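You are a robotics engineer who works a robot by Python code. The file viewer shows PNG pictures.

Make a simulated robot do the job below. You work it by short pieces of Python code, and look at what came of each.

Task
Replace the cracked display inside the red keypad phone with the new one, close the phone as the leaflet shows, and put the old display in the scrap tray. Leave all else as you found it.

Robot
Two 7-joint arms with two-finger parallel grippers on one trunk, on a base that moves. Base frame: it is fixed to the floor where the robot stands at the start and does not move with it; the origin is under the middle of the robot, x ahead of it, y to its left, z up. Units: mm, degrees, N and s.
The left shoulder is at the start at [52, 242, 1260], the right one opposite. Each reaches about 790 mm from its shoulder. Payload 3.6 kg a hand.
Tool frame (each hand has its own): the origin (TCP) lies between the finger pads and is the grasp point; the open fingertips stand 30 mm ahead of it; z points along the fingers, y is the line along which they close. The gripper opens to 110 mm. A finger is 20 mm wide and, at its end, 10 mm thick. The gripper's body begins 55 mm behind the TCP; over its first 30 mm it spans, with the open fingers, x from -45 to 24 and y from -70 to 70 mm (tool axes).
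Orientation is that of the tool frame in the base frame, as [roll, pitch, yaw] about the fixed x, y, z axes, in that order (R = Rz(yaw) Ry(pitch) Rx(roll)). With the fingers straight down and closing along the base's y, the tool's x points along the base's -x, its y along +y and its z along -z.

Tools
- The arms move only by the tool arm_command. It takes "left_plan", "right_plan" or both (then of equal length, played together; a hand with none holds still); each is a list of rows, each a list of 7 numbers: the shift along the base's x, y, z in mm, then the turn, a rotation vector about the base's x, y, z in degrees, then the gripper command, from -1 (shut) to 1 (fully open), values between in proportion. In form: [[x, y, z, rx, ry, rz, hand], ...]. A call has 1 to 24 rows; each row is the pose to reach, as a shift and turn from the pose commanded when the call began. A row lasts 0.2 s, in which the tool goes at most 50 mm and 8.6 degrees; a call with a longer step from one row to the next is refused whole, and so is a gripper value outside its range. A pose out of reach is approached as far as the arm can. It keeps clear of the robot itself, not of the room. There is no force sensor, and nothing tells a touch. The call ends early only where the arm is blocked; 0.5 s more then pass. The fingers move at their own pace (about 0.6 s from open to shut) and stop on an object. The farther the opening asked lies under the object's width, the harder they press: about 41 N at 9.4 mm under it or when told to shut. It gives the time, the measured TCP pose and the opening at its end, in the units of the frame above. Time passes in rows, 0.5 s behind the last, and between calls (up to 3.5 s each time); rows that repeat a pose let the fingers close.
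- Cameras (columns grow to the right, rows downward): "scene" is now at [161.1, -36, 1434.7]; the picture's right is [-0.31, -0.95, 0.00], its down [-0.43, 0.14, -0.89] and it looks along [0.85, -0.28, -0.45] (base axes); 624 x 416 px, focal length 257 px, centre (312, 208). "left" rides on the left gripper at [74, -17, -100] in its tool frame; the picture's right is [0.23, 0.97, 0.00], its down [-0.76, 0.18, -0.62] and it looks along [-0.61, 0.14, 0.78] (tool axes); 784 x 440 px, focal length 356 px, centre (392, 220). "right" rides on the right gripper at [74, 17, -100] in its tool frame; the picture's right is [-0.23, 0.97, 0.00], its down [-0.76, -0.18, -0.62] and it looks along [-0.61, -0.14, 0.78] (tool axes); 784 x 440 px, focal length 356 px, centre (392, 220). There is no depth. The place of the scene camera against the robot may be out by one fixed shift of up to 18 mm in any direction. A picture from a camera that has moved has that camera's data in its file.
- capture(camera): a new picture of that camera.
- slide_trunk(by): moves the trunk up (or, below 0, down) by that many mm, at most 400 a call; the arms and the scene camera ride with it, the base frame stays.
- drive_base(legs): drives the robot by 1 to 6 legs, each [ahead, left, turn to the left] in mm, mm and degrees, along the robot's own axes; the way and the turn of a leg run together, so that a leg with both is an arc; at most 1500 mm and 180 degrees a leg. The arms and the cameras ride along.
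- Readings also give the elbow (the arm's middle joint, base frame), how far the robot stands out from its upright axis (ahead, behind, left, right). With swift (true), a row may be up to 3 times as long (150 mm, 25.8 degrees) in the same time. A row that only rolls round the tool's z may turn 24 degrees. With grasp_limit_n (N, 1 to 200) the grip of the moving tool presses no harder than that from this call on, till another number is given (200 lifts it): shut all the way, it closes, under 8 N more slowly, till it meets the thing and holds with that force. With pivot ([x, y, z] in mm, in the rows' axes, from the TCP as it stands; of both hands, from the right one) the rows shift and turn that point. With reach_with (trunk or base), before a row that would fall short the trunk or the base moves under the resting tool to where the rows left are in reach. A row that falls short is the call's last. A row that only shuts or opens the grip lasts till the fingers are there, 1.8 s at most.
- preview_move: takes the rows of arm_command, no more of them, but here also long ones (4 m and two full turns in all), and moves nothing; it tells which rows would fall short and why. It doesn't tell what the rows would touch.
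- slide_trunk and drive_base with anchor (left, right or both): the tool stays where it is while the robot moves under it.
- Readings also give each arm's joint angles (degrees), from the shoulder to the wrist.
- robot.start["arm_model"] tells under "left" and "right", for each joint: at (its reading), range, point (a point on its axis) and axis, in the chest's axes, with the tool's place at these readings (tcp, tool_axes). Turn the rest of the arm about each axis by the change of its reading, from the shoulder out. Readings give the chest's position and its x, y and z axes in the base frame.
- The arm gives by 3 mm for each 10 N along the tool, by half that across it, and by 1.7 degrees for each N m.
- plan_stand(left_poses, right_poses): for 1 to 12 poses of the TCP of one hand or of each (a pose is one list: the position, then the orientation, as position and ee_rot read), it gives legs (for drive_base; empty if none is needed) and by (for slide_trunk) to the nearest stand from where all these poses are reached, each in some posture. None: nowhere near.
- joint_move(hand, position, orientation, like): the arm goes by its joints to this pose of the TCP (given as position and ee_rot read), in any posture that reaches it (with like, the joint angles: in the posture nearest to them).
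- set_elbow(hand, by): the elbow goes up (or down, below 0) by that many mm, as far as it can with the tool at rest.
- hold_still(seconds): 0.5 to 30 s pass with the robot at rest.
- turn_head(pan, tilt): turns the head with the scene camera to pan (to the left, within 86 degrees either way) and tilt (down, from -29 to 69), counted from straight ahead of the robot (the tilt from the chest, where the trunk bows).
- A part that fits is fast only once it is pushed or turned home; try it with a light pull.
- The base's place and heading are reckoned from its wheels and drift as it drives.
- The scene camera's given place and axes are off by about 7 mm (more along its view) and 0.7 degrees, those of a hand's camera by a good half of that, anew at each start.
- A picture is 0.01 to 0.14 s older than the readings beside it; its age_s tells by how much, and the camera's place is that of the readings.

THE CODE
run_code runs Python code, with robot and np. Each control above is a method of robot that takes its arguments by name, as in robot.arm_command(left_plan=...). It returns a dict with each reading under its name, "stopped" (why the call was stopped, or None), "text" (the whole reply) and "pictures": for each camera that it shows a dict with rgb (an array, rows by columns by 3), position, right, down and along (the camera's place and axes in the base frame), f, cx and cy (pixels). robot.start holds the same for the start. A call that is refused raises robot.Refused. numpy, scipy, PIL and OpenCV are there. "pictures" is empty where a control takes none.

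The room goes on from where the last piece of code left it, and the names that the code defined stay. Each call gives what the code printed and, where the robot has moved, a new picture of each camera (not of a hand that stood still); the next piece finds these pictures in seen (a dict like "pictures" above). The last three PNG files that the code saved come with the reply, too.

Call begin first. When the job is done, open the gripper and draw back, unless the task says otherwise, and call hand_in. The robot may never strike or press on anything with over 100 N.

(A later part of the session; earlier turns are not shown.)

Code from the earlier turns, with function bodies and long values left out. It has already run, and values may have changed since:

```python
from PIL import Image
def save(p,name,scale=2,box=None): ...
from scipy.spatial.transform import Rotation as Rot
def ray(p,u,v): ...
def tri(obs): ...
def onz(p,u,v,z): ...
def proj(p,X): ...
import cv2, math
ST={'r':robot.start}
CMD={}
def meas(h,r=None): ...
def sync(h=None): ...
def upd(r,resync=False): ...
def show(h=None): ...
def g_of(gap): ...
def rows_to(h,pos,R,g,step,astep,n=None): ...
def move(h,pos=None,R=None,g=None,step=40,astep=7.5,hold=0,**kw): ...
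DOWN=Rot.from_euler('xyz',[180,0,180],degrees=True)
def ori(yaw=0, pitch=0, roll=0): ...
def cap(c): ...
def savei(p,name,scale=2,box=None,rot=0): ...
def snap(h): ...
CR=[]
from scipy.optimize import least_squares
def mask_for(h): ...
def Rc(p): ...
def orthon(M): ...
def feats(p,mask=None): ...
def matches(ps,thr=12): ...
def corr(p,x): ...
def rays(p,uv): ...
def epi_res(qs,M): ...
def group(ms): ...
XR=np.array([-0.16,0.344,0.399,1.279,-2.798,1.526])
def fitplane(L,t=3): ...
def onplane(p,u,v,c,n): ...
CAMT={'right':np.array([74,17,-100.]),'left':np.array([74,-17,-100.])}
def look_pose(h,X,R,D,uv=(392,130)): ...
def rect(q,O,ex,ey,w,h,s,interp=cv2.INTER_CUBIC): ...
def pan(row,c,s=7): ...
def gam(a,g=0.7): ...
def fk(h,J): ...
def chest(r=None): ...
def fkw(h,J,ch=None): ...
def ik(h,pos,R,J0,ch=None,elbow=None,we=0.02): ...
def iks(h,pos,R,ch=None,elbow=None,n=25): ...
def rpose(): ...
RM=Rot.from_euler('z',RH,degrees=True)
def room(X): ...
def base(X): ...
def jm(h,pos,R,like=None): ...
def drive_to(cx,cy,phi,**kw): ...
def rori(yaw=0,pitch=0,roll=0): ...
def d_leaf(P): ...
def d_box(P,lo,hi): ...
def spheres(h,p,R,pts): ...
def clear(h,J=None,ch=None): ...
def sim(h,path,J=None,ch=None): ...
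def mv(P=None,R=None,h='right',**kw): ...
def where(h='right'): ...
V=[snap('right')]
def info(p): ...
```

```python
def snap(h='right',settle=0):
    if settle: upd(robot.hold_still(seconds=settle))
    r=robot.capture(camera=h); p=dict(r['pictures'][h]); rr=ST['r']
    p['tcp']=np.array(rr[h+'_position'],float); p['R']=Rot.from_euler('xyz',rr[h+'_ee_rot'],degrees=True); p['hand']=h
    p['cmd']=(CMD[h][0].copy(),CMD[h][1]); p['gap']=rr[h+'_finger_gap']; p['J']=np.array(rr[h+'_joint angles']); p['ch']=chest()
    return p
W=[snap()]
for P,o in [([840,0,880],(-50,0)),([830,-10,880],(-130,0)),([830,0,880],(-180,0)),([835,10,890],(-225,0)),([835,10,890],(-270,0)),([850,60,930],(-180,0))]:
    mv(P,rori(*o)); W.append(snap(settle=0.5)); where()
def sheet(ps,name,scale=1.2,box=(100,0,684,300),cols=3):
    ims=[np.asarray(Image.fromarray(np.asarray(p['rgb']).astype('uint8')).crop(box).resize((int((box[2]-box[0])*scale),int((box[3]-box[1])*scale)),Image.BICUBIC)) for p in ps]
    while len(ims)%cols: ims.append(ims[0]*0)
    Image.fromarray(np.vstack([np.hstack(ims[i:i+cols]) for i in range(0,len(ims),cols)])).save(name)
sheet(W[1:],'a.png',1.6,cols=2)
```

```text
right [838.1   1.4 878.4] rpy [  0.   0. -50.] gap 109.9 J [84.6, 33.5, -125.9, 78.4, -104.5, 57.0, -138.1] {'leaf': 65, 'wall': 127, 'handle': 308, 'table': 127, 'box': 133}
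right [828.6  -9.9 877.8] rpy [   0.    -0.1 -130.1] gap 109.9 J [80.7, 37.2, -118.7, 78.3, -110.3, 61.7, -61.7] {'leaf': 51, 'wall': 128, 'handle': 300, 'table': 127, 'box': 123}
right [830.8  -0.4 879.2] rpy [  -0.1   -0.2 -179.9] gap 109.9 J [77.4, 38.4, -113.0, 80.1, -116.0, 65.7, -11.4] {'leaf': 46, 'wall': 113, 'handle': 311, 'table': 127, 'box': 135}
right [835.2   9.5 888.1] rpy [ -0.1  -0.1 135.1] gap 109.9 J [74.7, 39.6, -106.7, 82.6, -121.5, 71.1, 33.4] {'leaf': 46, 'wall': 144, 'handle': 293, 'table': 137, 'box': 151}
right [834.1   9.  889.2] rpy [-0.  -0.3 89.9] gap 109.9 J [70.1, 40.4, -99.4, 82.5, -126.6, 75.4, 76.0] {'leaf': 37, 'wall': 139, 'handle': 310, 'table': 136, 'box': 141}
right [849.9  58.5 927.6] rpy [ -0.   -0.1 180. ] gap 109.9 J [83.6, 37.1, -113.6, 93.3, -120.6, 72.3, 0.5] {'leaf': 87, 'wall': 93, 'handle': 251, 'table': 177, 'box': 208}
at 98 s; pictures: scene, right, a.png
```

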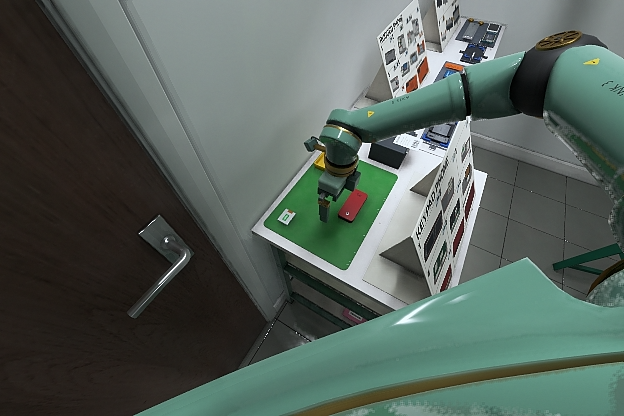

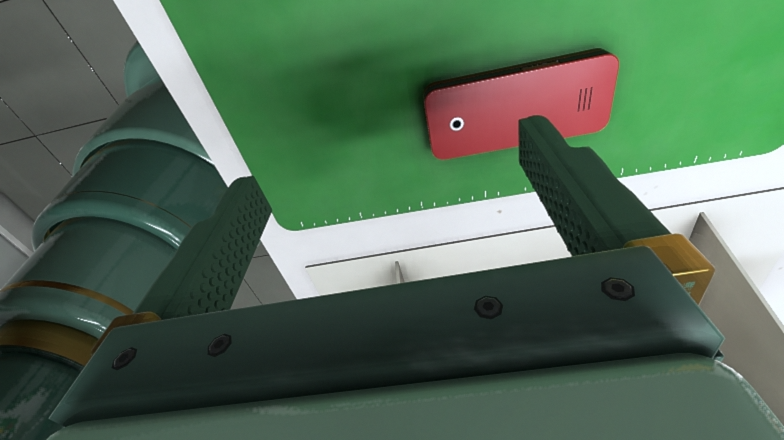

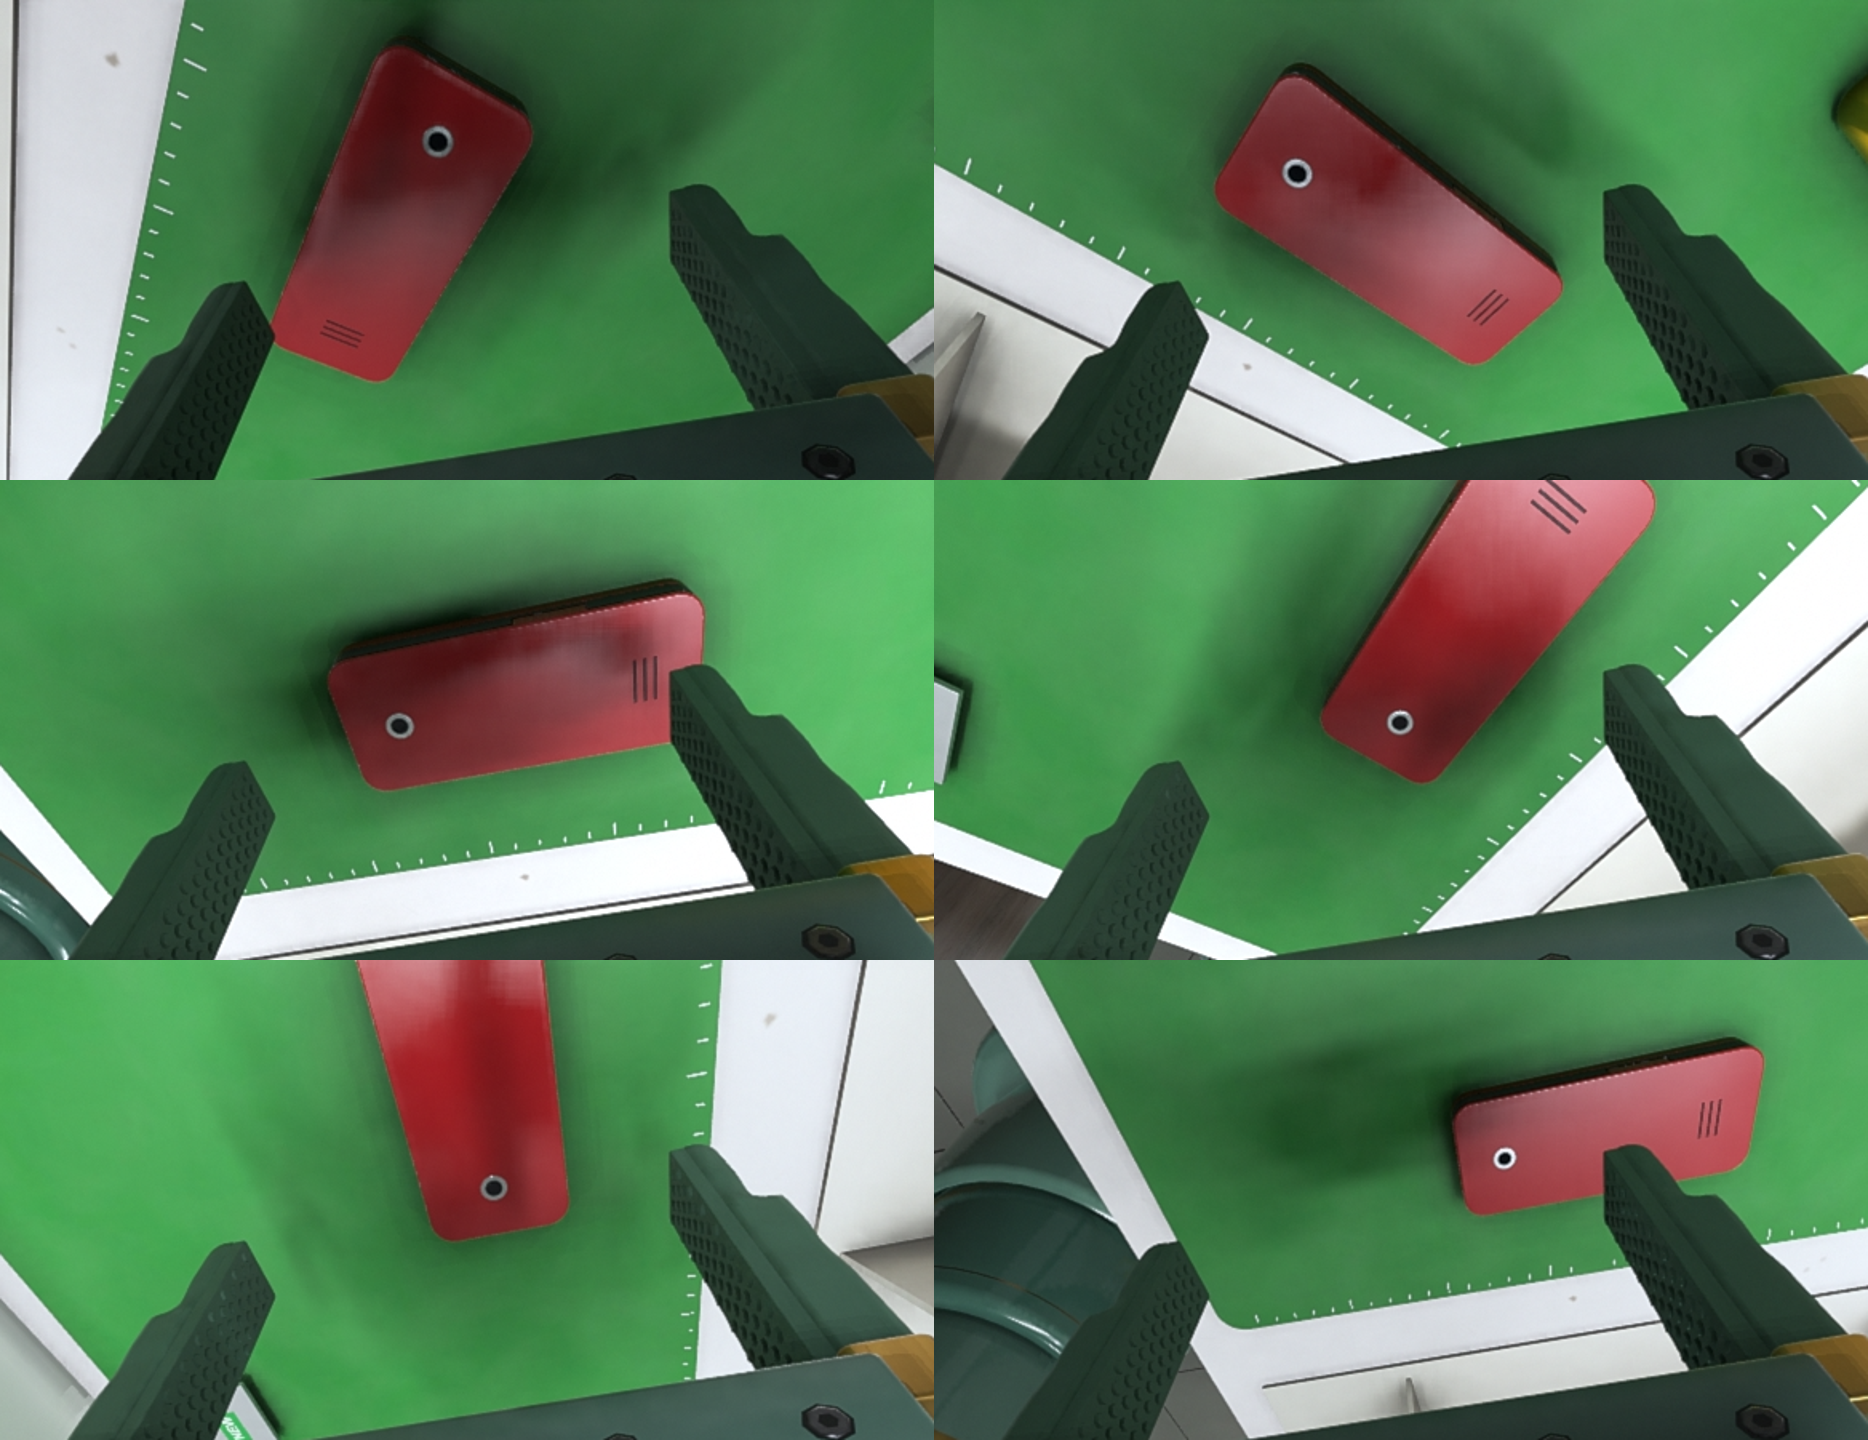

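```python
from scipy import ndimage as ndi
RMm=RM.as_matrix()
NOMR={'right':Rot.from_euler('xyz',[-38.53,0,103.19],degrees=True).as_matrix()}
MOUNT={'right':(CAMT['right']+NOMR['right']@XR[3:6], NOMR['right']@Rot.from_rotvec(XR[:3],degrees=True).as_matrix())}
def toolpose(p):
    """best guess of tool pose (room frame) from the TCP reading and the camera's reported pose"""
    h=p['hand']; Rcam=Rot.from_matrix(orthon(Rc(p))@NOMR[h].T)
    R=Rot.concatenate([Rcam,p['R']]).mean()
    t=(p['tcp']+(p['position']-R.apply(CAMT[h])))/2
    return RMm.T@t,RMm.T@R.as_matrix()
def camof(t,R,mount,f=356.5): return {'C':t+R@mount[0],'R':R@mount[1],'f':f}
FOC={'right':356.5,'left':356.5}
def cam(p):
    t,R=toolpose(p); c=camof(t,R,MOUNT[p['hand']],FOC[p['hand']]); c['rgb']=np.asarray(p['rgb']).astype('uint8'); c['t']=t; c['Rt']=R; c['hand']=p['hand']; return c
def pj(c,X):
    d=(np.asarray(X,float)-c['C'])@c['R']; return np.array([392,220])+c['f']*d[...,:2]/d[...,2:3]
def bp(c,uv,z):
    uv=np.asarray(uv,float); n=(uv-[392,220])/c['f']; d=np.concatenate([n,np.ones(n.shape[:-1]+(1,))],-1)@c['R'].T
    return c['C']+d*((z-c['C'][2])/d[...,2:3])
def ortho(c,x0,x1,y0,y1,z,s=6,interp=cv2.INTER_CUBIC):
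    """top view as seen from the bench's front: picture right = -y, picture up = +x"""
    ys=y1-(np.arange(int((y1-y0)*s))+.5)/s; xs=x1-(np.arange(int((x1-x0)*s))+.5)/s
    P=np.stack(np.broadcast_arrays(xs[:,None],ys[None,:],z*np.ones((1,1))),-1)
    uv=pj(c,P)-.5
    return cv2.remap(c['rgb'],uv[...,0].astype('f4'),uv[...,1].astype('f4'),interp)
def ticks(c,zm=801):
    im=c['rgb'].astype('f4'); r=im[...,0]; th=r-ndi.grey_opening(r,size=(5,5))
    m=(th>22)&(mask_for(c['hand'])>0)
    lab,n=ndi.label(m,np.ones((3,3))); out=[]
    for i,sl in enumerate(ndi.find_objects(lab)):
        k=ndi.binary_dilation(lab==i+1,np.ones((3,3))); w=th*k
        if w.sum()<120: continue
        cy,cx=ndi.center_of_mass(w); uv=np.array([cx+.5,cy+.5]); X=bp(c,uv,zm)
        if 752<X[0]<772 and -190<X[1]<165 and 4<cy and im[int(cy)-3:int(cy)+4,int(cx)-3:int(cx)+4,0].min()<110: out.append((uv,X,w.sum()))
    return out
CV=[cam(p) for p in V+W]
Image.fromarray(np.vstack([np.hstack([ortho(c,740,870,-100,90,814,3.2) for c in CV[i:i+3]]) for i in (0,3,6)])).save('a.png')
for c in CV[:9:2]:
    T=ticks(c); print(np.array(sorted([t[1][:2] for t in T],key=lambda a:a[1])).T.round(1))
```

```text
[[ 754.1  752.1  752.3  752.   755.   753.6  755.4  754.6  753.4  754.6  754.8  756.6  754.9  755.6  755.9  756.2  757.9  756.8  757.2  757.4]
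 [-144.3 -124.4 -114.5 -104.9  -95.   -65.   -45.5  -35.4  -25.9  -15.8   -5.9    4.    13.7   23.6   33.6   43.4   53.2   63.1   73.    82.8]]
[[ 752.1  752.2  753.8  752.9  752.8  754.3  754.9  756.8  755.7  755.8  756.1  756.3  758.   756.8  757.1]
 [-124.1 -114.4  -94.8  -75.1  -65.3  -16.    -6.1    3.7   13.7   23.5   33.3   43.2   53.    62.9   72.7]]
Traceback (most recent call last):
  File "code26", line 39, in <module>
    T=ticks(c); print(np.array(sorted([t[1][:2] for t in T],key=lambda a:a[1])).T.round(1))
  File "code26", line 34, in ticks
    if 752<X[0]<772 and -190<X[1]<165 and 4<cy and im[int(cy)-3:int(cy)+4,int(cx)-3:int(cx)+4,0].min()<110: out.append((uv,X,w.sum()))
                                                   ~~~~~~~~~~~~~~~~~~~~~~~~~~~~~~~~~~~~~~~~~~~~~~~~~^^
ValueError: zero-size array to reduction operation minimum which has no identity
at 98 s; pictures: a.png
```

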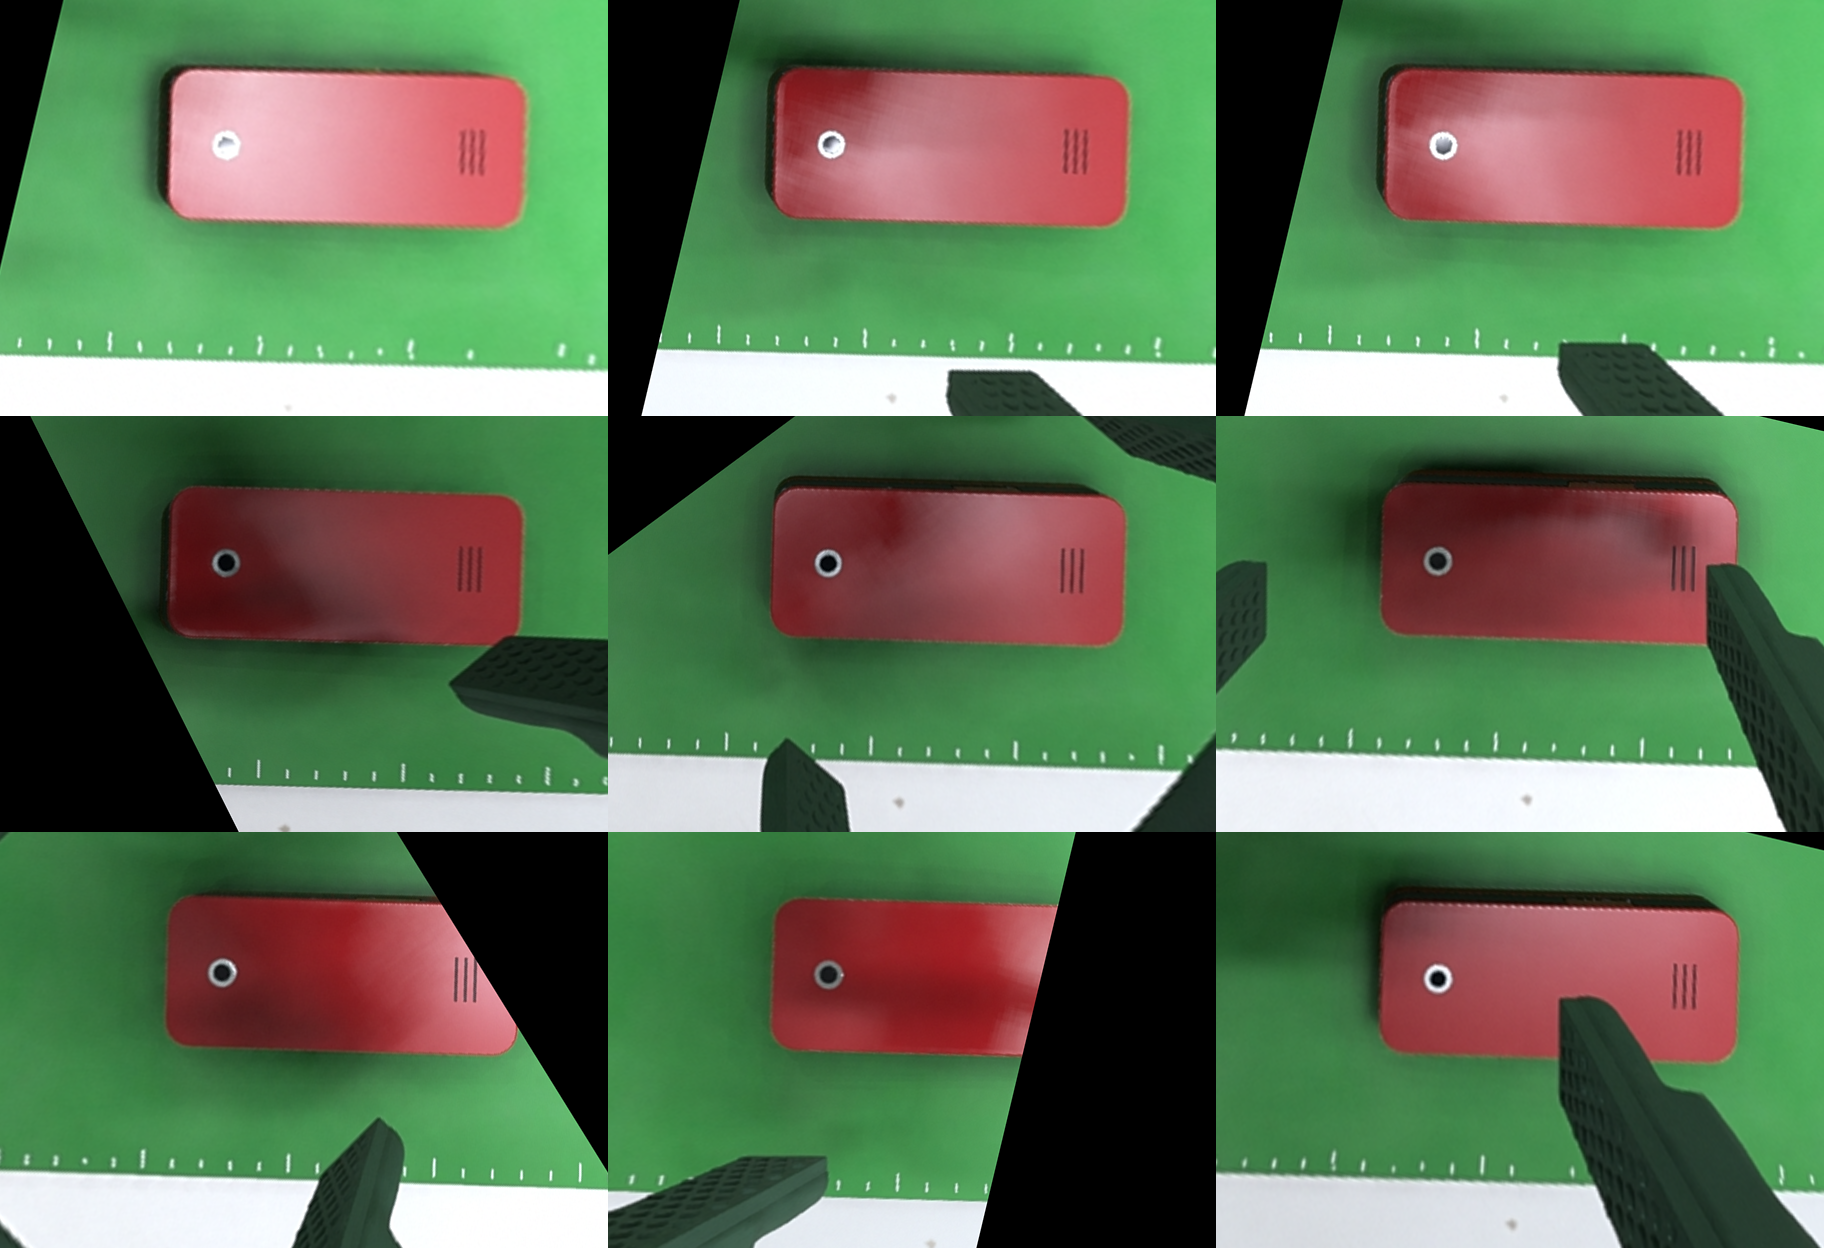

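```python
for P,o in [([850,30,870],(-130,25)),([845,10,850],(-150,30)),([830,45,850],(-90,32)),([840,60,900],(-70,15))]:
    mv(P,rori(*o)); W.append(snap(settle=0.5)); where()
def ticks(c,zm=799):
    im=c['rgb'].astype('f4'); r=im[...,0]; th=r-ndi.grey_opening(r,size=(5,5))
    m=(th>22)&(mask_for(c['hand'])>0)
    lab,n=ndi.label(m,np.ones((3,3))); out=[]
    for i,sl in enumerate(ndi.find_objects(lab)):
        k=ndi.binary_dilation(lab==i+1,np.ones((3,3))); w=th*k
        if w.sum()<120: continue
        cy,cx=ndi.center_of_mass(w); uv=np.array([cx+.5,cy+.5]); X=bp(c,uv,zm)
        if 745<X[0]<765 and -190<X[1]<165 and 6<cy<430 and 6<cx<778 and im[int(cy)-3:int(cy)+4,int(cx)-3:int(cx)+4,0].min()<110: out.append((uv,X,w.sum()))
    return out
def lens_of(c,x,y,z):
    s=10;o=ortho(c,x-8,x+8,y-8,y+8,z,s).astype('f4'); g=o[...,1:].min(-1)
    yy,xx=np.mgrid[-50:51,-50:51]; rr=np.hypot(xx,yy)
    k=((rr>29)&(rr<40)).astype('f4'); k2=((rr>45)&(rr<50)).astype('f4'); k=k/k.sum()-k2/k2.sum()
    res=cv2.filter2D(g,-1,k); res=res[40:120,40:120]; i,j=np.unravel_index(res.argmax(),res.shape)
    return pj(c,[x+8-(i+40.5)/s,y+8-(j+40.5)/s,z])
def speaker_of(c,x,y,z):
    s=10;o=ortho(c,x-10,x+10,y-7,y+7,z,s).astype('f4'); g=o[...,0]; 
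    if g.min()<5: return None
    th=ndi.grey_closing(g,size=(1,25))-g; th=np.clip(th-8,0,None)
    prof=th.sum(0); cols=np.arange(len(prof))
    # three lines 3 mm apart
    best=max(range(45,95),key=lambda j:sum(ndi.gaussian_filter1d(prof,3)[[j-30,j,j+30]]))
    js=[(prof[j-14:j+15]*cols[j-14:j+15]).sum()/prof[j-14:j+15].sum() for j in (best-30,best,best+30)]
    pr=th.sum(1); m=np.where(pr>0.4*np.median(pr[60:140]))[0]; i=(m[0]+m[-1])/2
    return pj(c,[x+10-(i+.5)/s,y+7-(np.mean(js)+.5)/s,z])
PV=V+W; CV=[cam(p) for p in PV]
OBS=[]
for c in CV:
    T=ticks(c); OBS.append(dict(lens=lens_of(c,825,20.5,813),sp=speaker_of(c,822.5,-56,813),t=T))
    print(bp(c,OBS[-1]['lens'],813),None if OBS[-1]['sp'] is None else bp(c,OBS[-1]['sp'],813),len(T))
sheet(W[-4:],'a.png',1.6,cols=2)
```

```text
right [849.2  30.6 869.1] rpy [  -0.1  -25.  -130.1] gap 109.9 J [82.3, 16.9, -130.1, 73.3, -124.5, 80.5, -45.9] {'leaf': 89, 'wall': 84, 'handle': 218, 'table': 105, 'box': 181}
right [845.6  10.2 849.6] rpy [  -0.2  -29.9 -149.9] gap 109.9 J [75.4, 10.7, -128.6, 51.5, -116.9, 88.2, -47.0] {'leaf': 73, 'wall': 61, 'handle': 244, 'table': 74, 'box': 148}
right [829.3  44.5 849.8] rpy [ -0.  -31.9 -89.9] gap 109.9 J [84.1, 17.0, -141.6, 90.7, -150.8, 74.2, -48.7] {'leaf': 50, 'wall': 142, 'handle': 202, 'table': 71, 'box': 238}
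right [840.2  59.2 898.6] rpy [  0.1 -15.1 -70.1] gap 109.9 J [90.0, 30.3, -132.4, 100.0, -138.3, 62.2, -78.9] {'leaf': 66, 'wall': 130, 'handle': 225, 'table': 142, 'box': 224}
[824.45  18.95 813.  ] [822.1  -58.22 813.  ] 21
[824.65  19.85 813.  ] [822.4  -56.86 813.  ] 20
[824.15  18.65 813.  ] [822.  -58.6 813. ] 17
[824.15  19.05 813.  ] [822.15 -57.63 813.  ] 16
[823.55  21.05 813.  ] [821.2  -55.63 813.  ] 23
[824.15  20.85 813.  ] [821.7  -56.27 813.  ] 23
[825.75  20.85 813.  ] None 18
[825.45  21.55 813.  ] None 10
[823.65  20.45 813.  ] [821.3  -56.89 813.  ] 25
code27:26: RuntimeWarning: invalid value encountered in scalar divide
  js=[(prof[j-14:j+15]*cols[j-14:j+15]).sum()/prof[j-14:j+15].sum() for j in (best-30,best,best+30)]
[821.35  18.05 813.  ] [nan nan nan] 25
[825.15  18.15 813.  ] [nan nan nan] 24
[823.85  20.35 813.  ] [nan nan nan] 23
[824.85  17.95 813.  ] [nan nan nan] 11
at 107 s; pictures: scene, right, a.png
```

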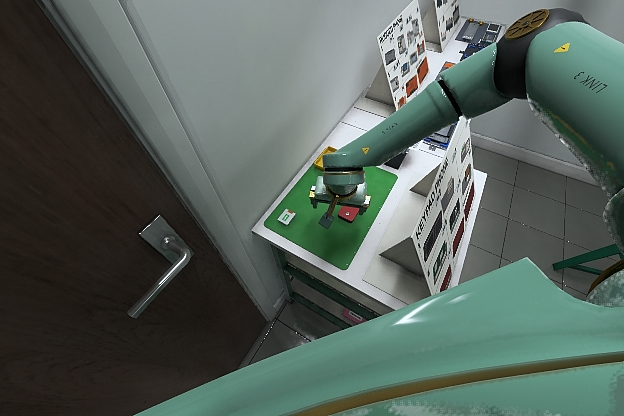

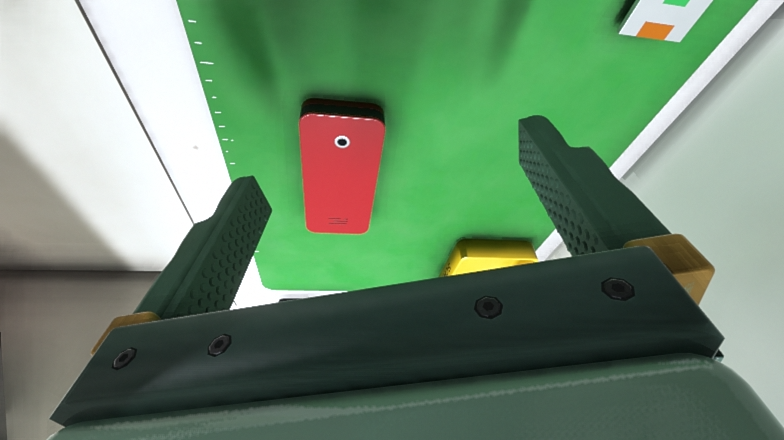

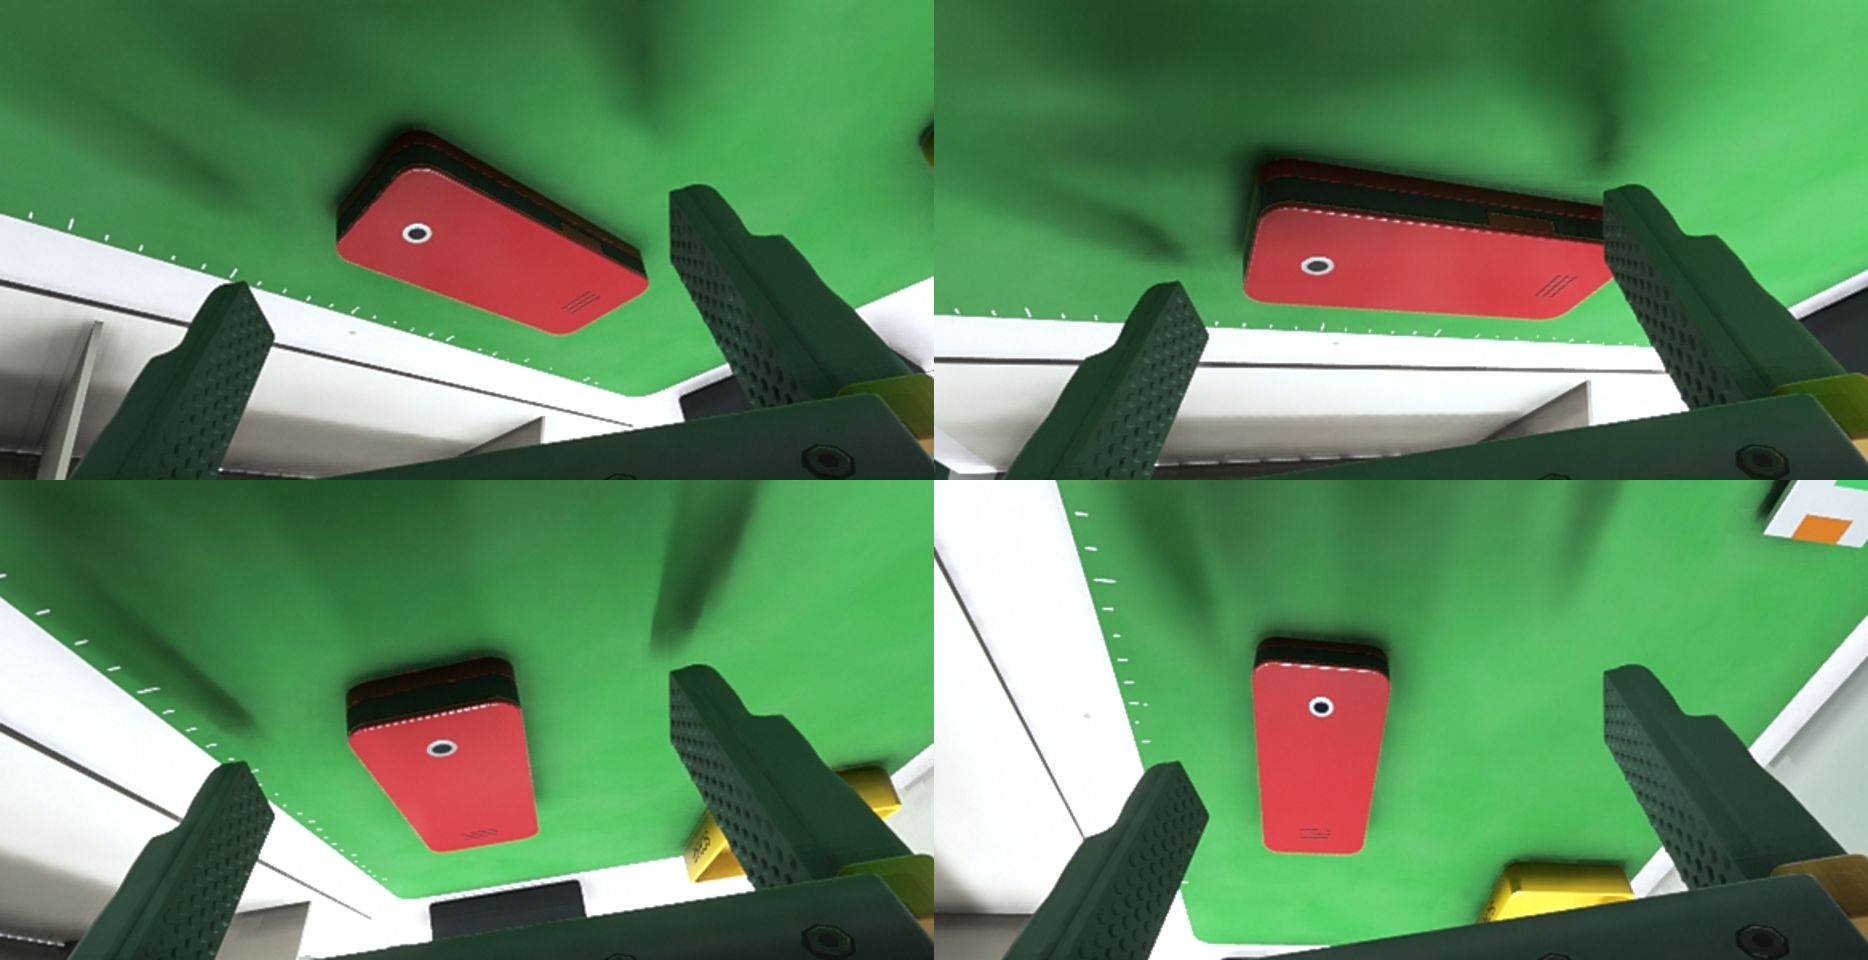

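```python
TP=[toolpose(p) for p in PV]
def tickpos(k,g):
    x0,y0,a,zm,sp,dl=g; k=np.asarray(k); u=np.array([np.sin(np.radians(a)),np.cos(np.radians(a))]); n=np.array([u[1],-u[0]])
    P=np.array([x0,y0])+k[:,None]*sp*u+((k%5==0)*dl)[:,None]*n
    return np.c_[P,np.full(len(k),zm)]
TK=[]
for o in OBS:
    ks=np.array([round((t[1][1]-3.3)/9.95) for t in o['t']]); uv=np.array([t[0] for t in o['t']]); ok=np.array([np.linalg.norm(t[1][:2]-tickpos([k],[755,3.3,1.5,799,9.95,1.5])[0,:2])<4 for t,k in zip(o['t'],ks)])
    TK.append((ks[ok],uv[ok]))
def unpack(x,freef):
    m=(CAMT['right']+x[0:3],NOMR['right']@Rot.from_rotvec(x[3:6],degrees=True).as_matrix()); f=356.5*(1+x[6]*freef/100)
    cs=[]
    for i,(t,R) in enumerate(TP):
        d=x[19+6*i:25+6*i]; cs.append(camof(t+d[:3],Rot.from_rotvec(d[3:],degrees=True).as_matrix()@R,m,f))
    return m,f,cs
def res(x,freef):
    m,f,cs=unpack(x,freef); e=[x[0:3]/4,x[3:6]/0.5,[x[6]/2]]
    for i,c in enumerate(cs):
        d=x[19+6*i:25+6*i]; e+=[d[:3]/0.45,d[3:]/0.08]
        e.append((pj(c,tickpos(TK[i][0],x[7:13]))-TK[i][1]).ravel()/0.4)
        e.append((pj(c,x[13:16])-OBS[i]['lens'])/0.25)
        if OBS[i]['sp'] is not None and np.isfinite(OBS[i]['sp']).all(): e.append((pj(c,x[16:19])-OBS[i]['sp'])/0.3)
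    return np.concatenate(e)
for ff in (1,0):
    x0=np.r_[np.zeros(7),755,3.3,1.5,799,10,1.5,824.5,20,813,822,-57,813,np.zeros(6*len(TP))]
    s=least_squares(res,x0,args=(ff,),loss='soft_l1',f_scale=1.5)
    cov=np.linalg.inv(s.jac.T@s.jac); sd=np.sqrt(np.diag(cov))
    print('cost',s.cost,len(s.fun),'mount',s.x[:7],'sd',sd[:7]); print('ticks',s.x[7:13],sd[7:13],'lens',s.x[13:16],'sp',s.x[16:19],sd[13:19])
print(s.x[19:].reshape(-1,6))
mount,f_,CS=unpack(s.x,0); BA1=s.x.copy()
for i,p in enumerate(PV):
    if 'cmd' in p: print('true-cmd',(TP[i][0]+s.x[19+6*i:22+6*i]-RMm.T@p['cmd'][0]))
im=Image.fromarray(gam(CV[-3]['rgb'],0.5)).crop((270,80,560,210)).rotate(180).resize((290*6,130*6),Image.LANCZOS); im.save('a.png')
```

```text
cost 213.91967111493216 583 mount [ 1.    4.56 -2.02 -0.16 -0.46  0.74 -0.11] sd [0.5  0.47 1.28 0.06 0.18 0.21 0.21]
ticks [753.84   5.11   2.31 802.93  10.     1.48] [0.44 0.43 0.27 0.98 0.05 0.05] lens [824.84  20.17 817.42] sp [821.78 -56.78 817.8 ] [0.2  0.2  1.01 0.42 0.4  1.04]
cost 214.04633751552882 583 mount [ 1.13  4.58 -1.94 -0.17 -0.46  0.74 -0.  ] sd [0.44 0.48 1.26 0.06 0.18 0.21 2.  ]
ticks [753.89   5.12   2.3  802.83  10.     1.48] [0.43 0.43 0.28 0.95 0.05 0.05] lens [824.85  20.17 817.29] sp [821.79 -56.77 817.65] [0.2  0.2  0.96 0.42 0.39 0.99]
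[[ 0.37  0.12 -0.14  0.   -0.03 -0.06]
 [-0.48 -0.34  0.38 -0.07  0.06  0.  ]
 [-0.26  0.33 -0.69  0.03 -0.02  0.05]
 [ 0.22 -0.05 -0.07 -0.02 -0.01  0.03]
 [ 0.34 -0.83  0.63 -0.01 -0.    0.01]
 [-0.17  0.11 -0.36  0.02  0.01 -0.02]
 [-0.55 -0.27  0.79  0.05  0.06  0.03]
 [ 0.2  -0.24 -1.06  0.01 -0.01 -0.02]
 [ 0.86 -0.04 -0.08 -0.01 -0.04 -0.01]
 [ 0.17 -0.12 -0.17  0.13  0.07  0.08]
 [-2.66  1.5  -0.07 -0.2  -0.12 -0.04]
 [-0.13  0.71  0.92  0.1  -0.07 -0.08]
 [ 0.31 -0.13  0.05 -0.03  0.02  0.04]]
true-cmd [-0.   -0.34  0.53]
true-cmd [-0.1   1.24 -1.19]
true-cmd [-0.42 -0.39 -0.85]
true-cmd [-0.02 -0.23 -0.68]
true-cmd [-0.65 -0.22 -0.96]
true-cmd [-0.51 -0.76 -1.5 ]
true-cmd [ 0.48 -0.84 -1.17]
true-cmd [-0.1   0.23 -0.28]
true-cmd [-1.79  1.41 -0.43]
true-cmd [0.6  0.28 1.05]
true-cmd [ 1.16 -0.48 -0.37]
at 107 s; pictures: a.png
```

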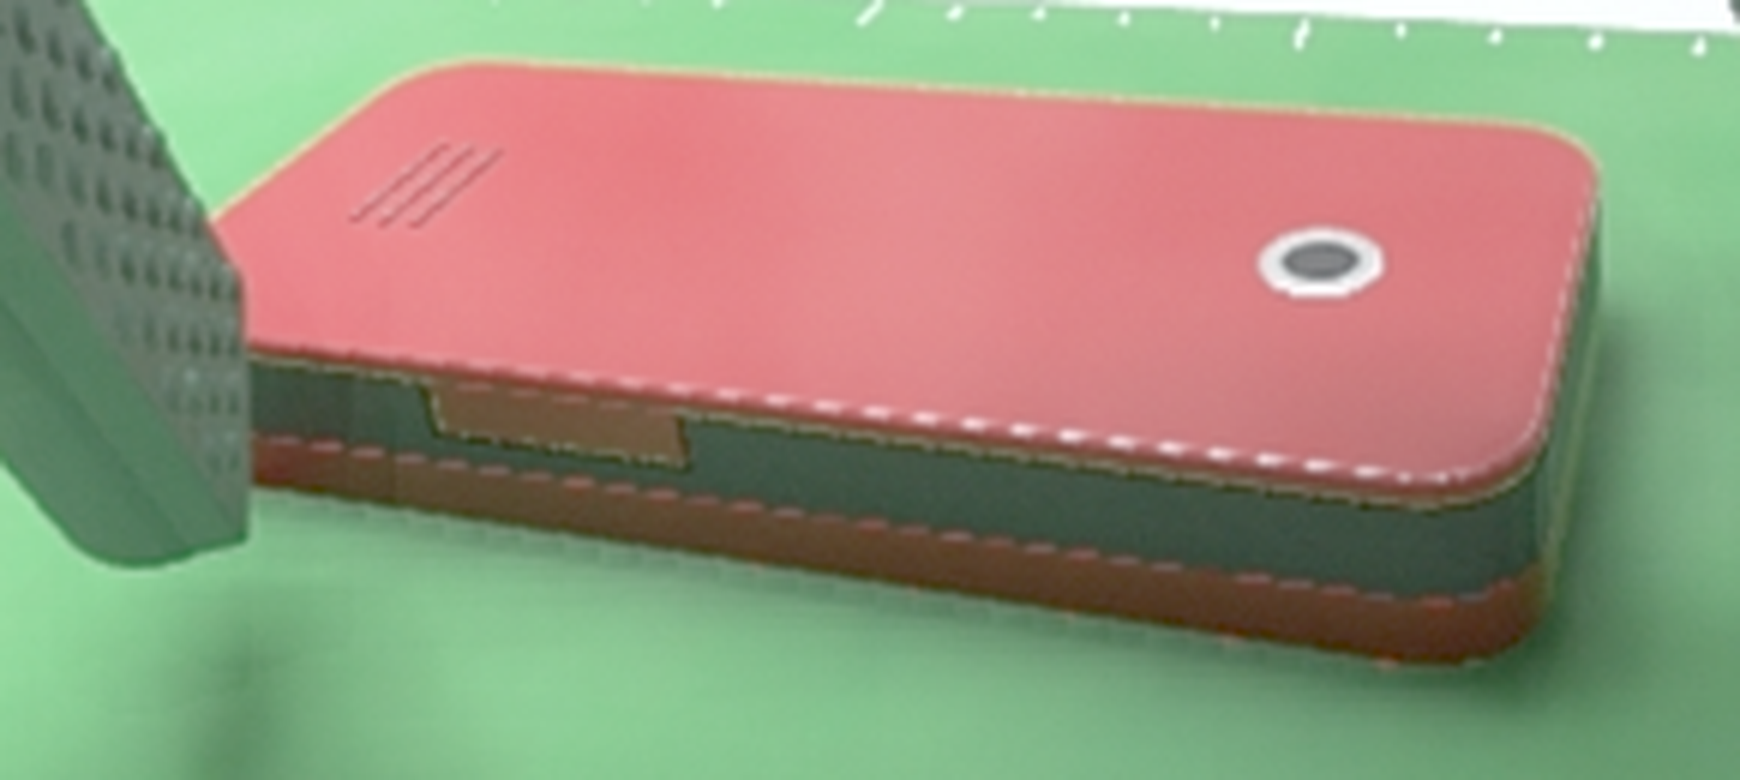

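```python
MOUNT['right']=mount
mv([900,20,900],rori(-92.3,0)); where()
FP=[]
for gap in (110,80,50,34,16):
    mv(g=g_of(gap),hold=4); p=snap(); FP.append(p); print(p['gap'])
def crop(p,box,s,g=1.0,rot=False):
    a=np.asarray(p['rgb']).astype('uint8'); a=gam(a,g) if g!=1 else a
    return np.asarray(Image.fromarray(a).crop(box).resize((int((box[2]-box[0])*s),int((box[3]-box[1])*s)),Image.BICUBIC)).copy()
def fingerpts(gap):
    return np.array([[x,sy*gap/2,z] for sy in (1,-1) for x,z in ((10,0),(10,30),(-10,30),(-10,0))])
def tcam(h='right'): return camof(np.zeros(3),np.eye(3),MOUNT[h])
def draw(im,uv,box,s,col=(255,255,0),closed=False):
    q=((np.asarray(uv)-box[:2])*s-.5)*16
    cv2.polylines(im,[q.round().astype(np.int32)],closed,col,1,cv2.LINE_AA,4)
ims=[]
box=(230,100,570,240)
for p in FP[:4]:
    im=crop(p,box,2.8,0.55); uv=pj(tcam(),fingerpts(p['gap'])); draw(im,uv[:4],box,2.8); draw(im,uv[4:],box,2.8); ims.append(im)
Image.fromarray(np.vstack([np.hstack(ims[:2]),np.hstack(ims[2:])])).save('a.png')
Image.fromarray(crop(FP[2],(300,110,500,230),9,0.55)).save('b.png')
```

```text
right [899.9  19.5 899.9] rpy [ -0.3   0.1 -92.2] gap 109.9 J [83.4, 25.2, -120.0, 69.9, -104.1, 64.6, -99.5] {'leaf': 101, 'wall': 71, 'handle': 236, 'table': 147, 'box': 187}
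109.9
80.2
49.8
34.0
16.0
at 115 s; pictures: scene, right, a.png, b.png
```

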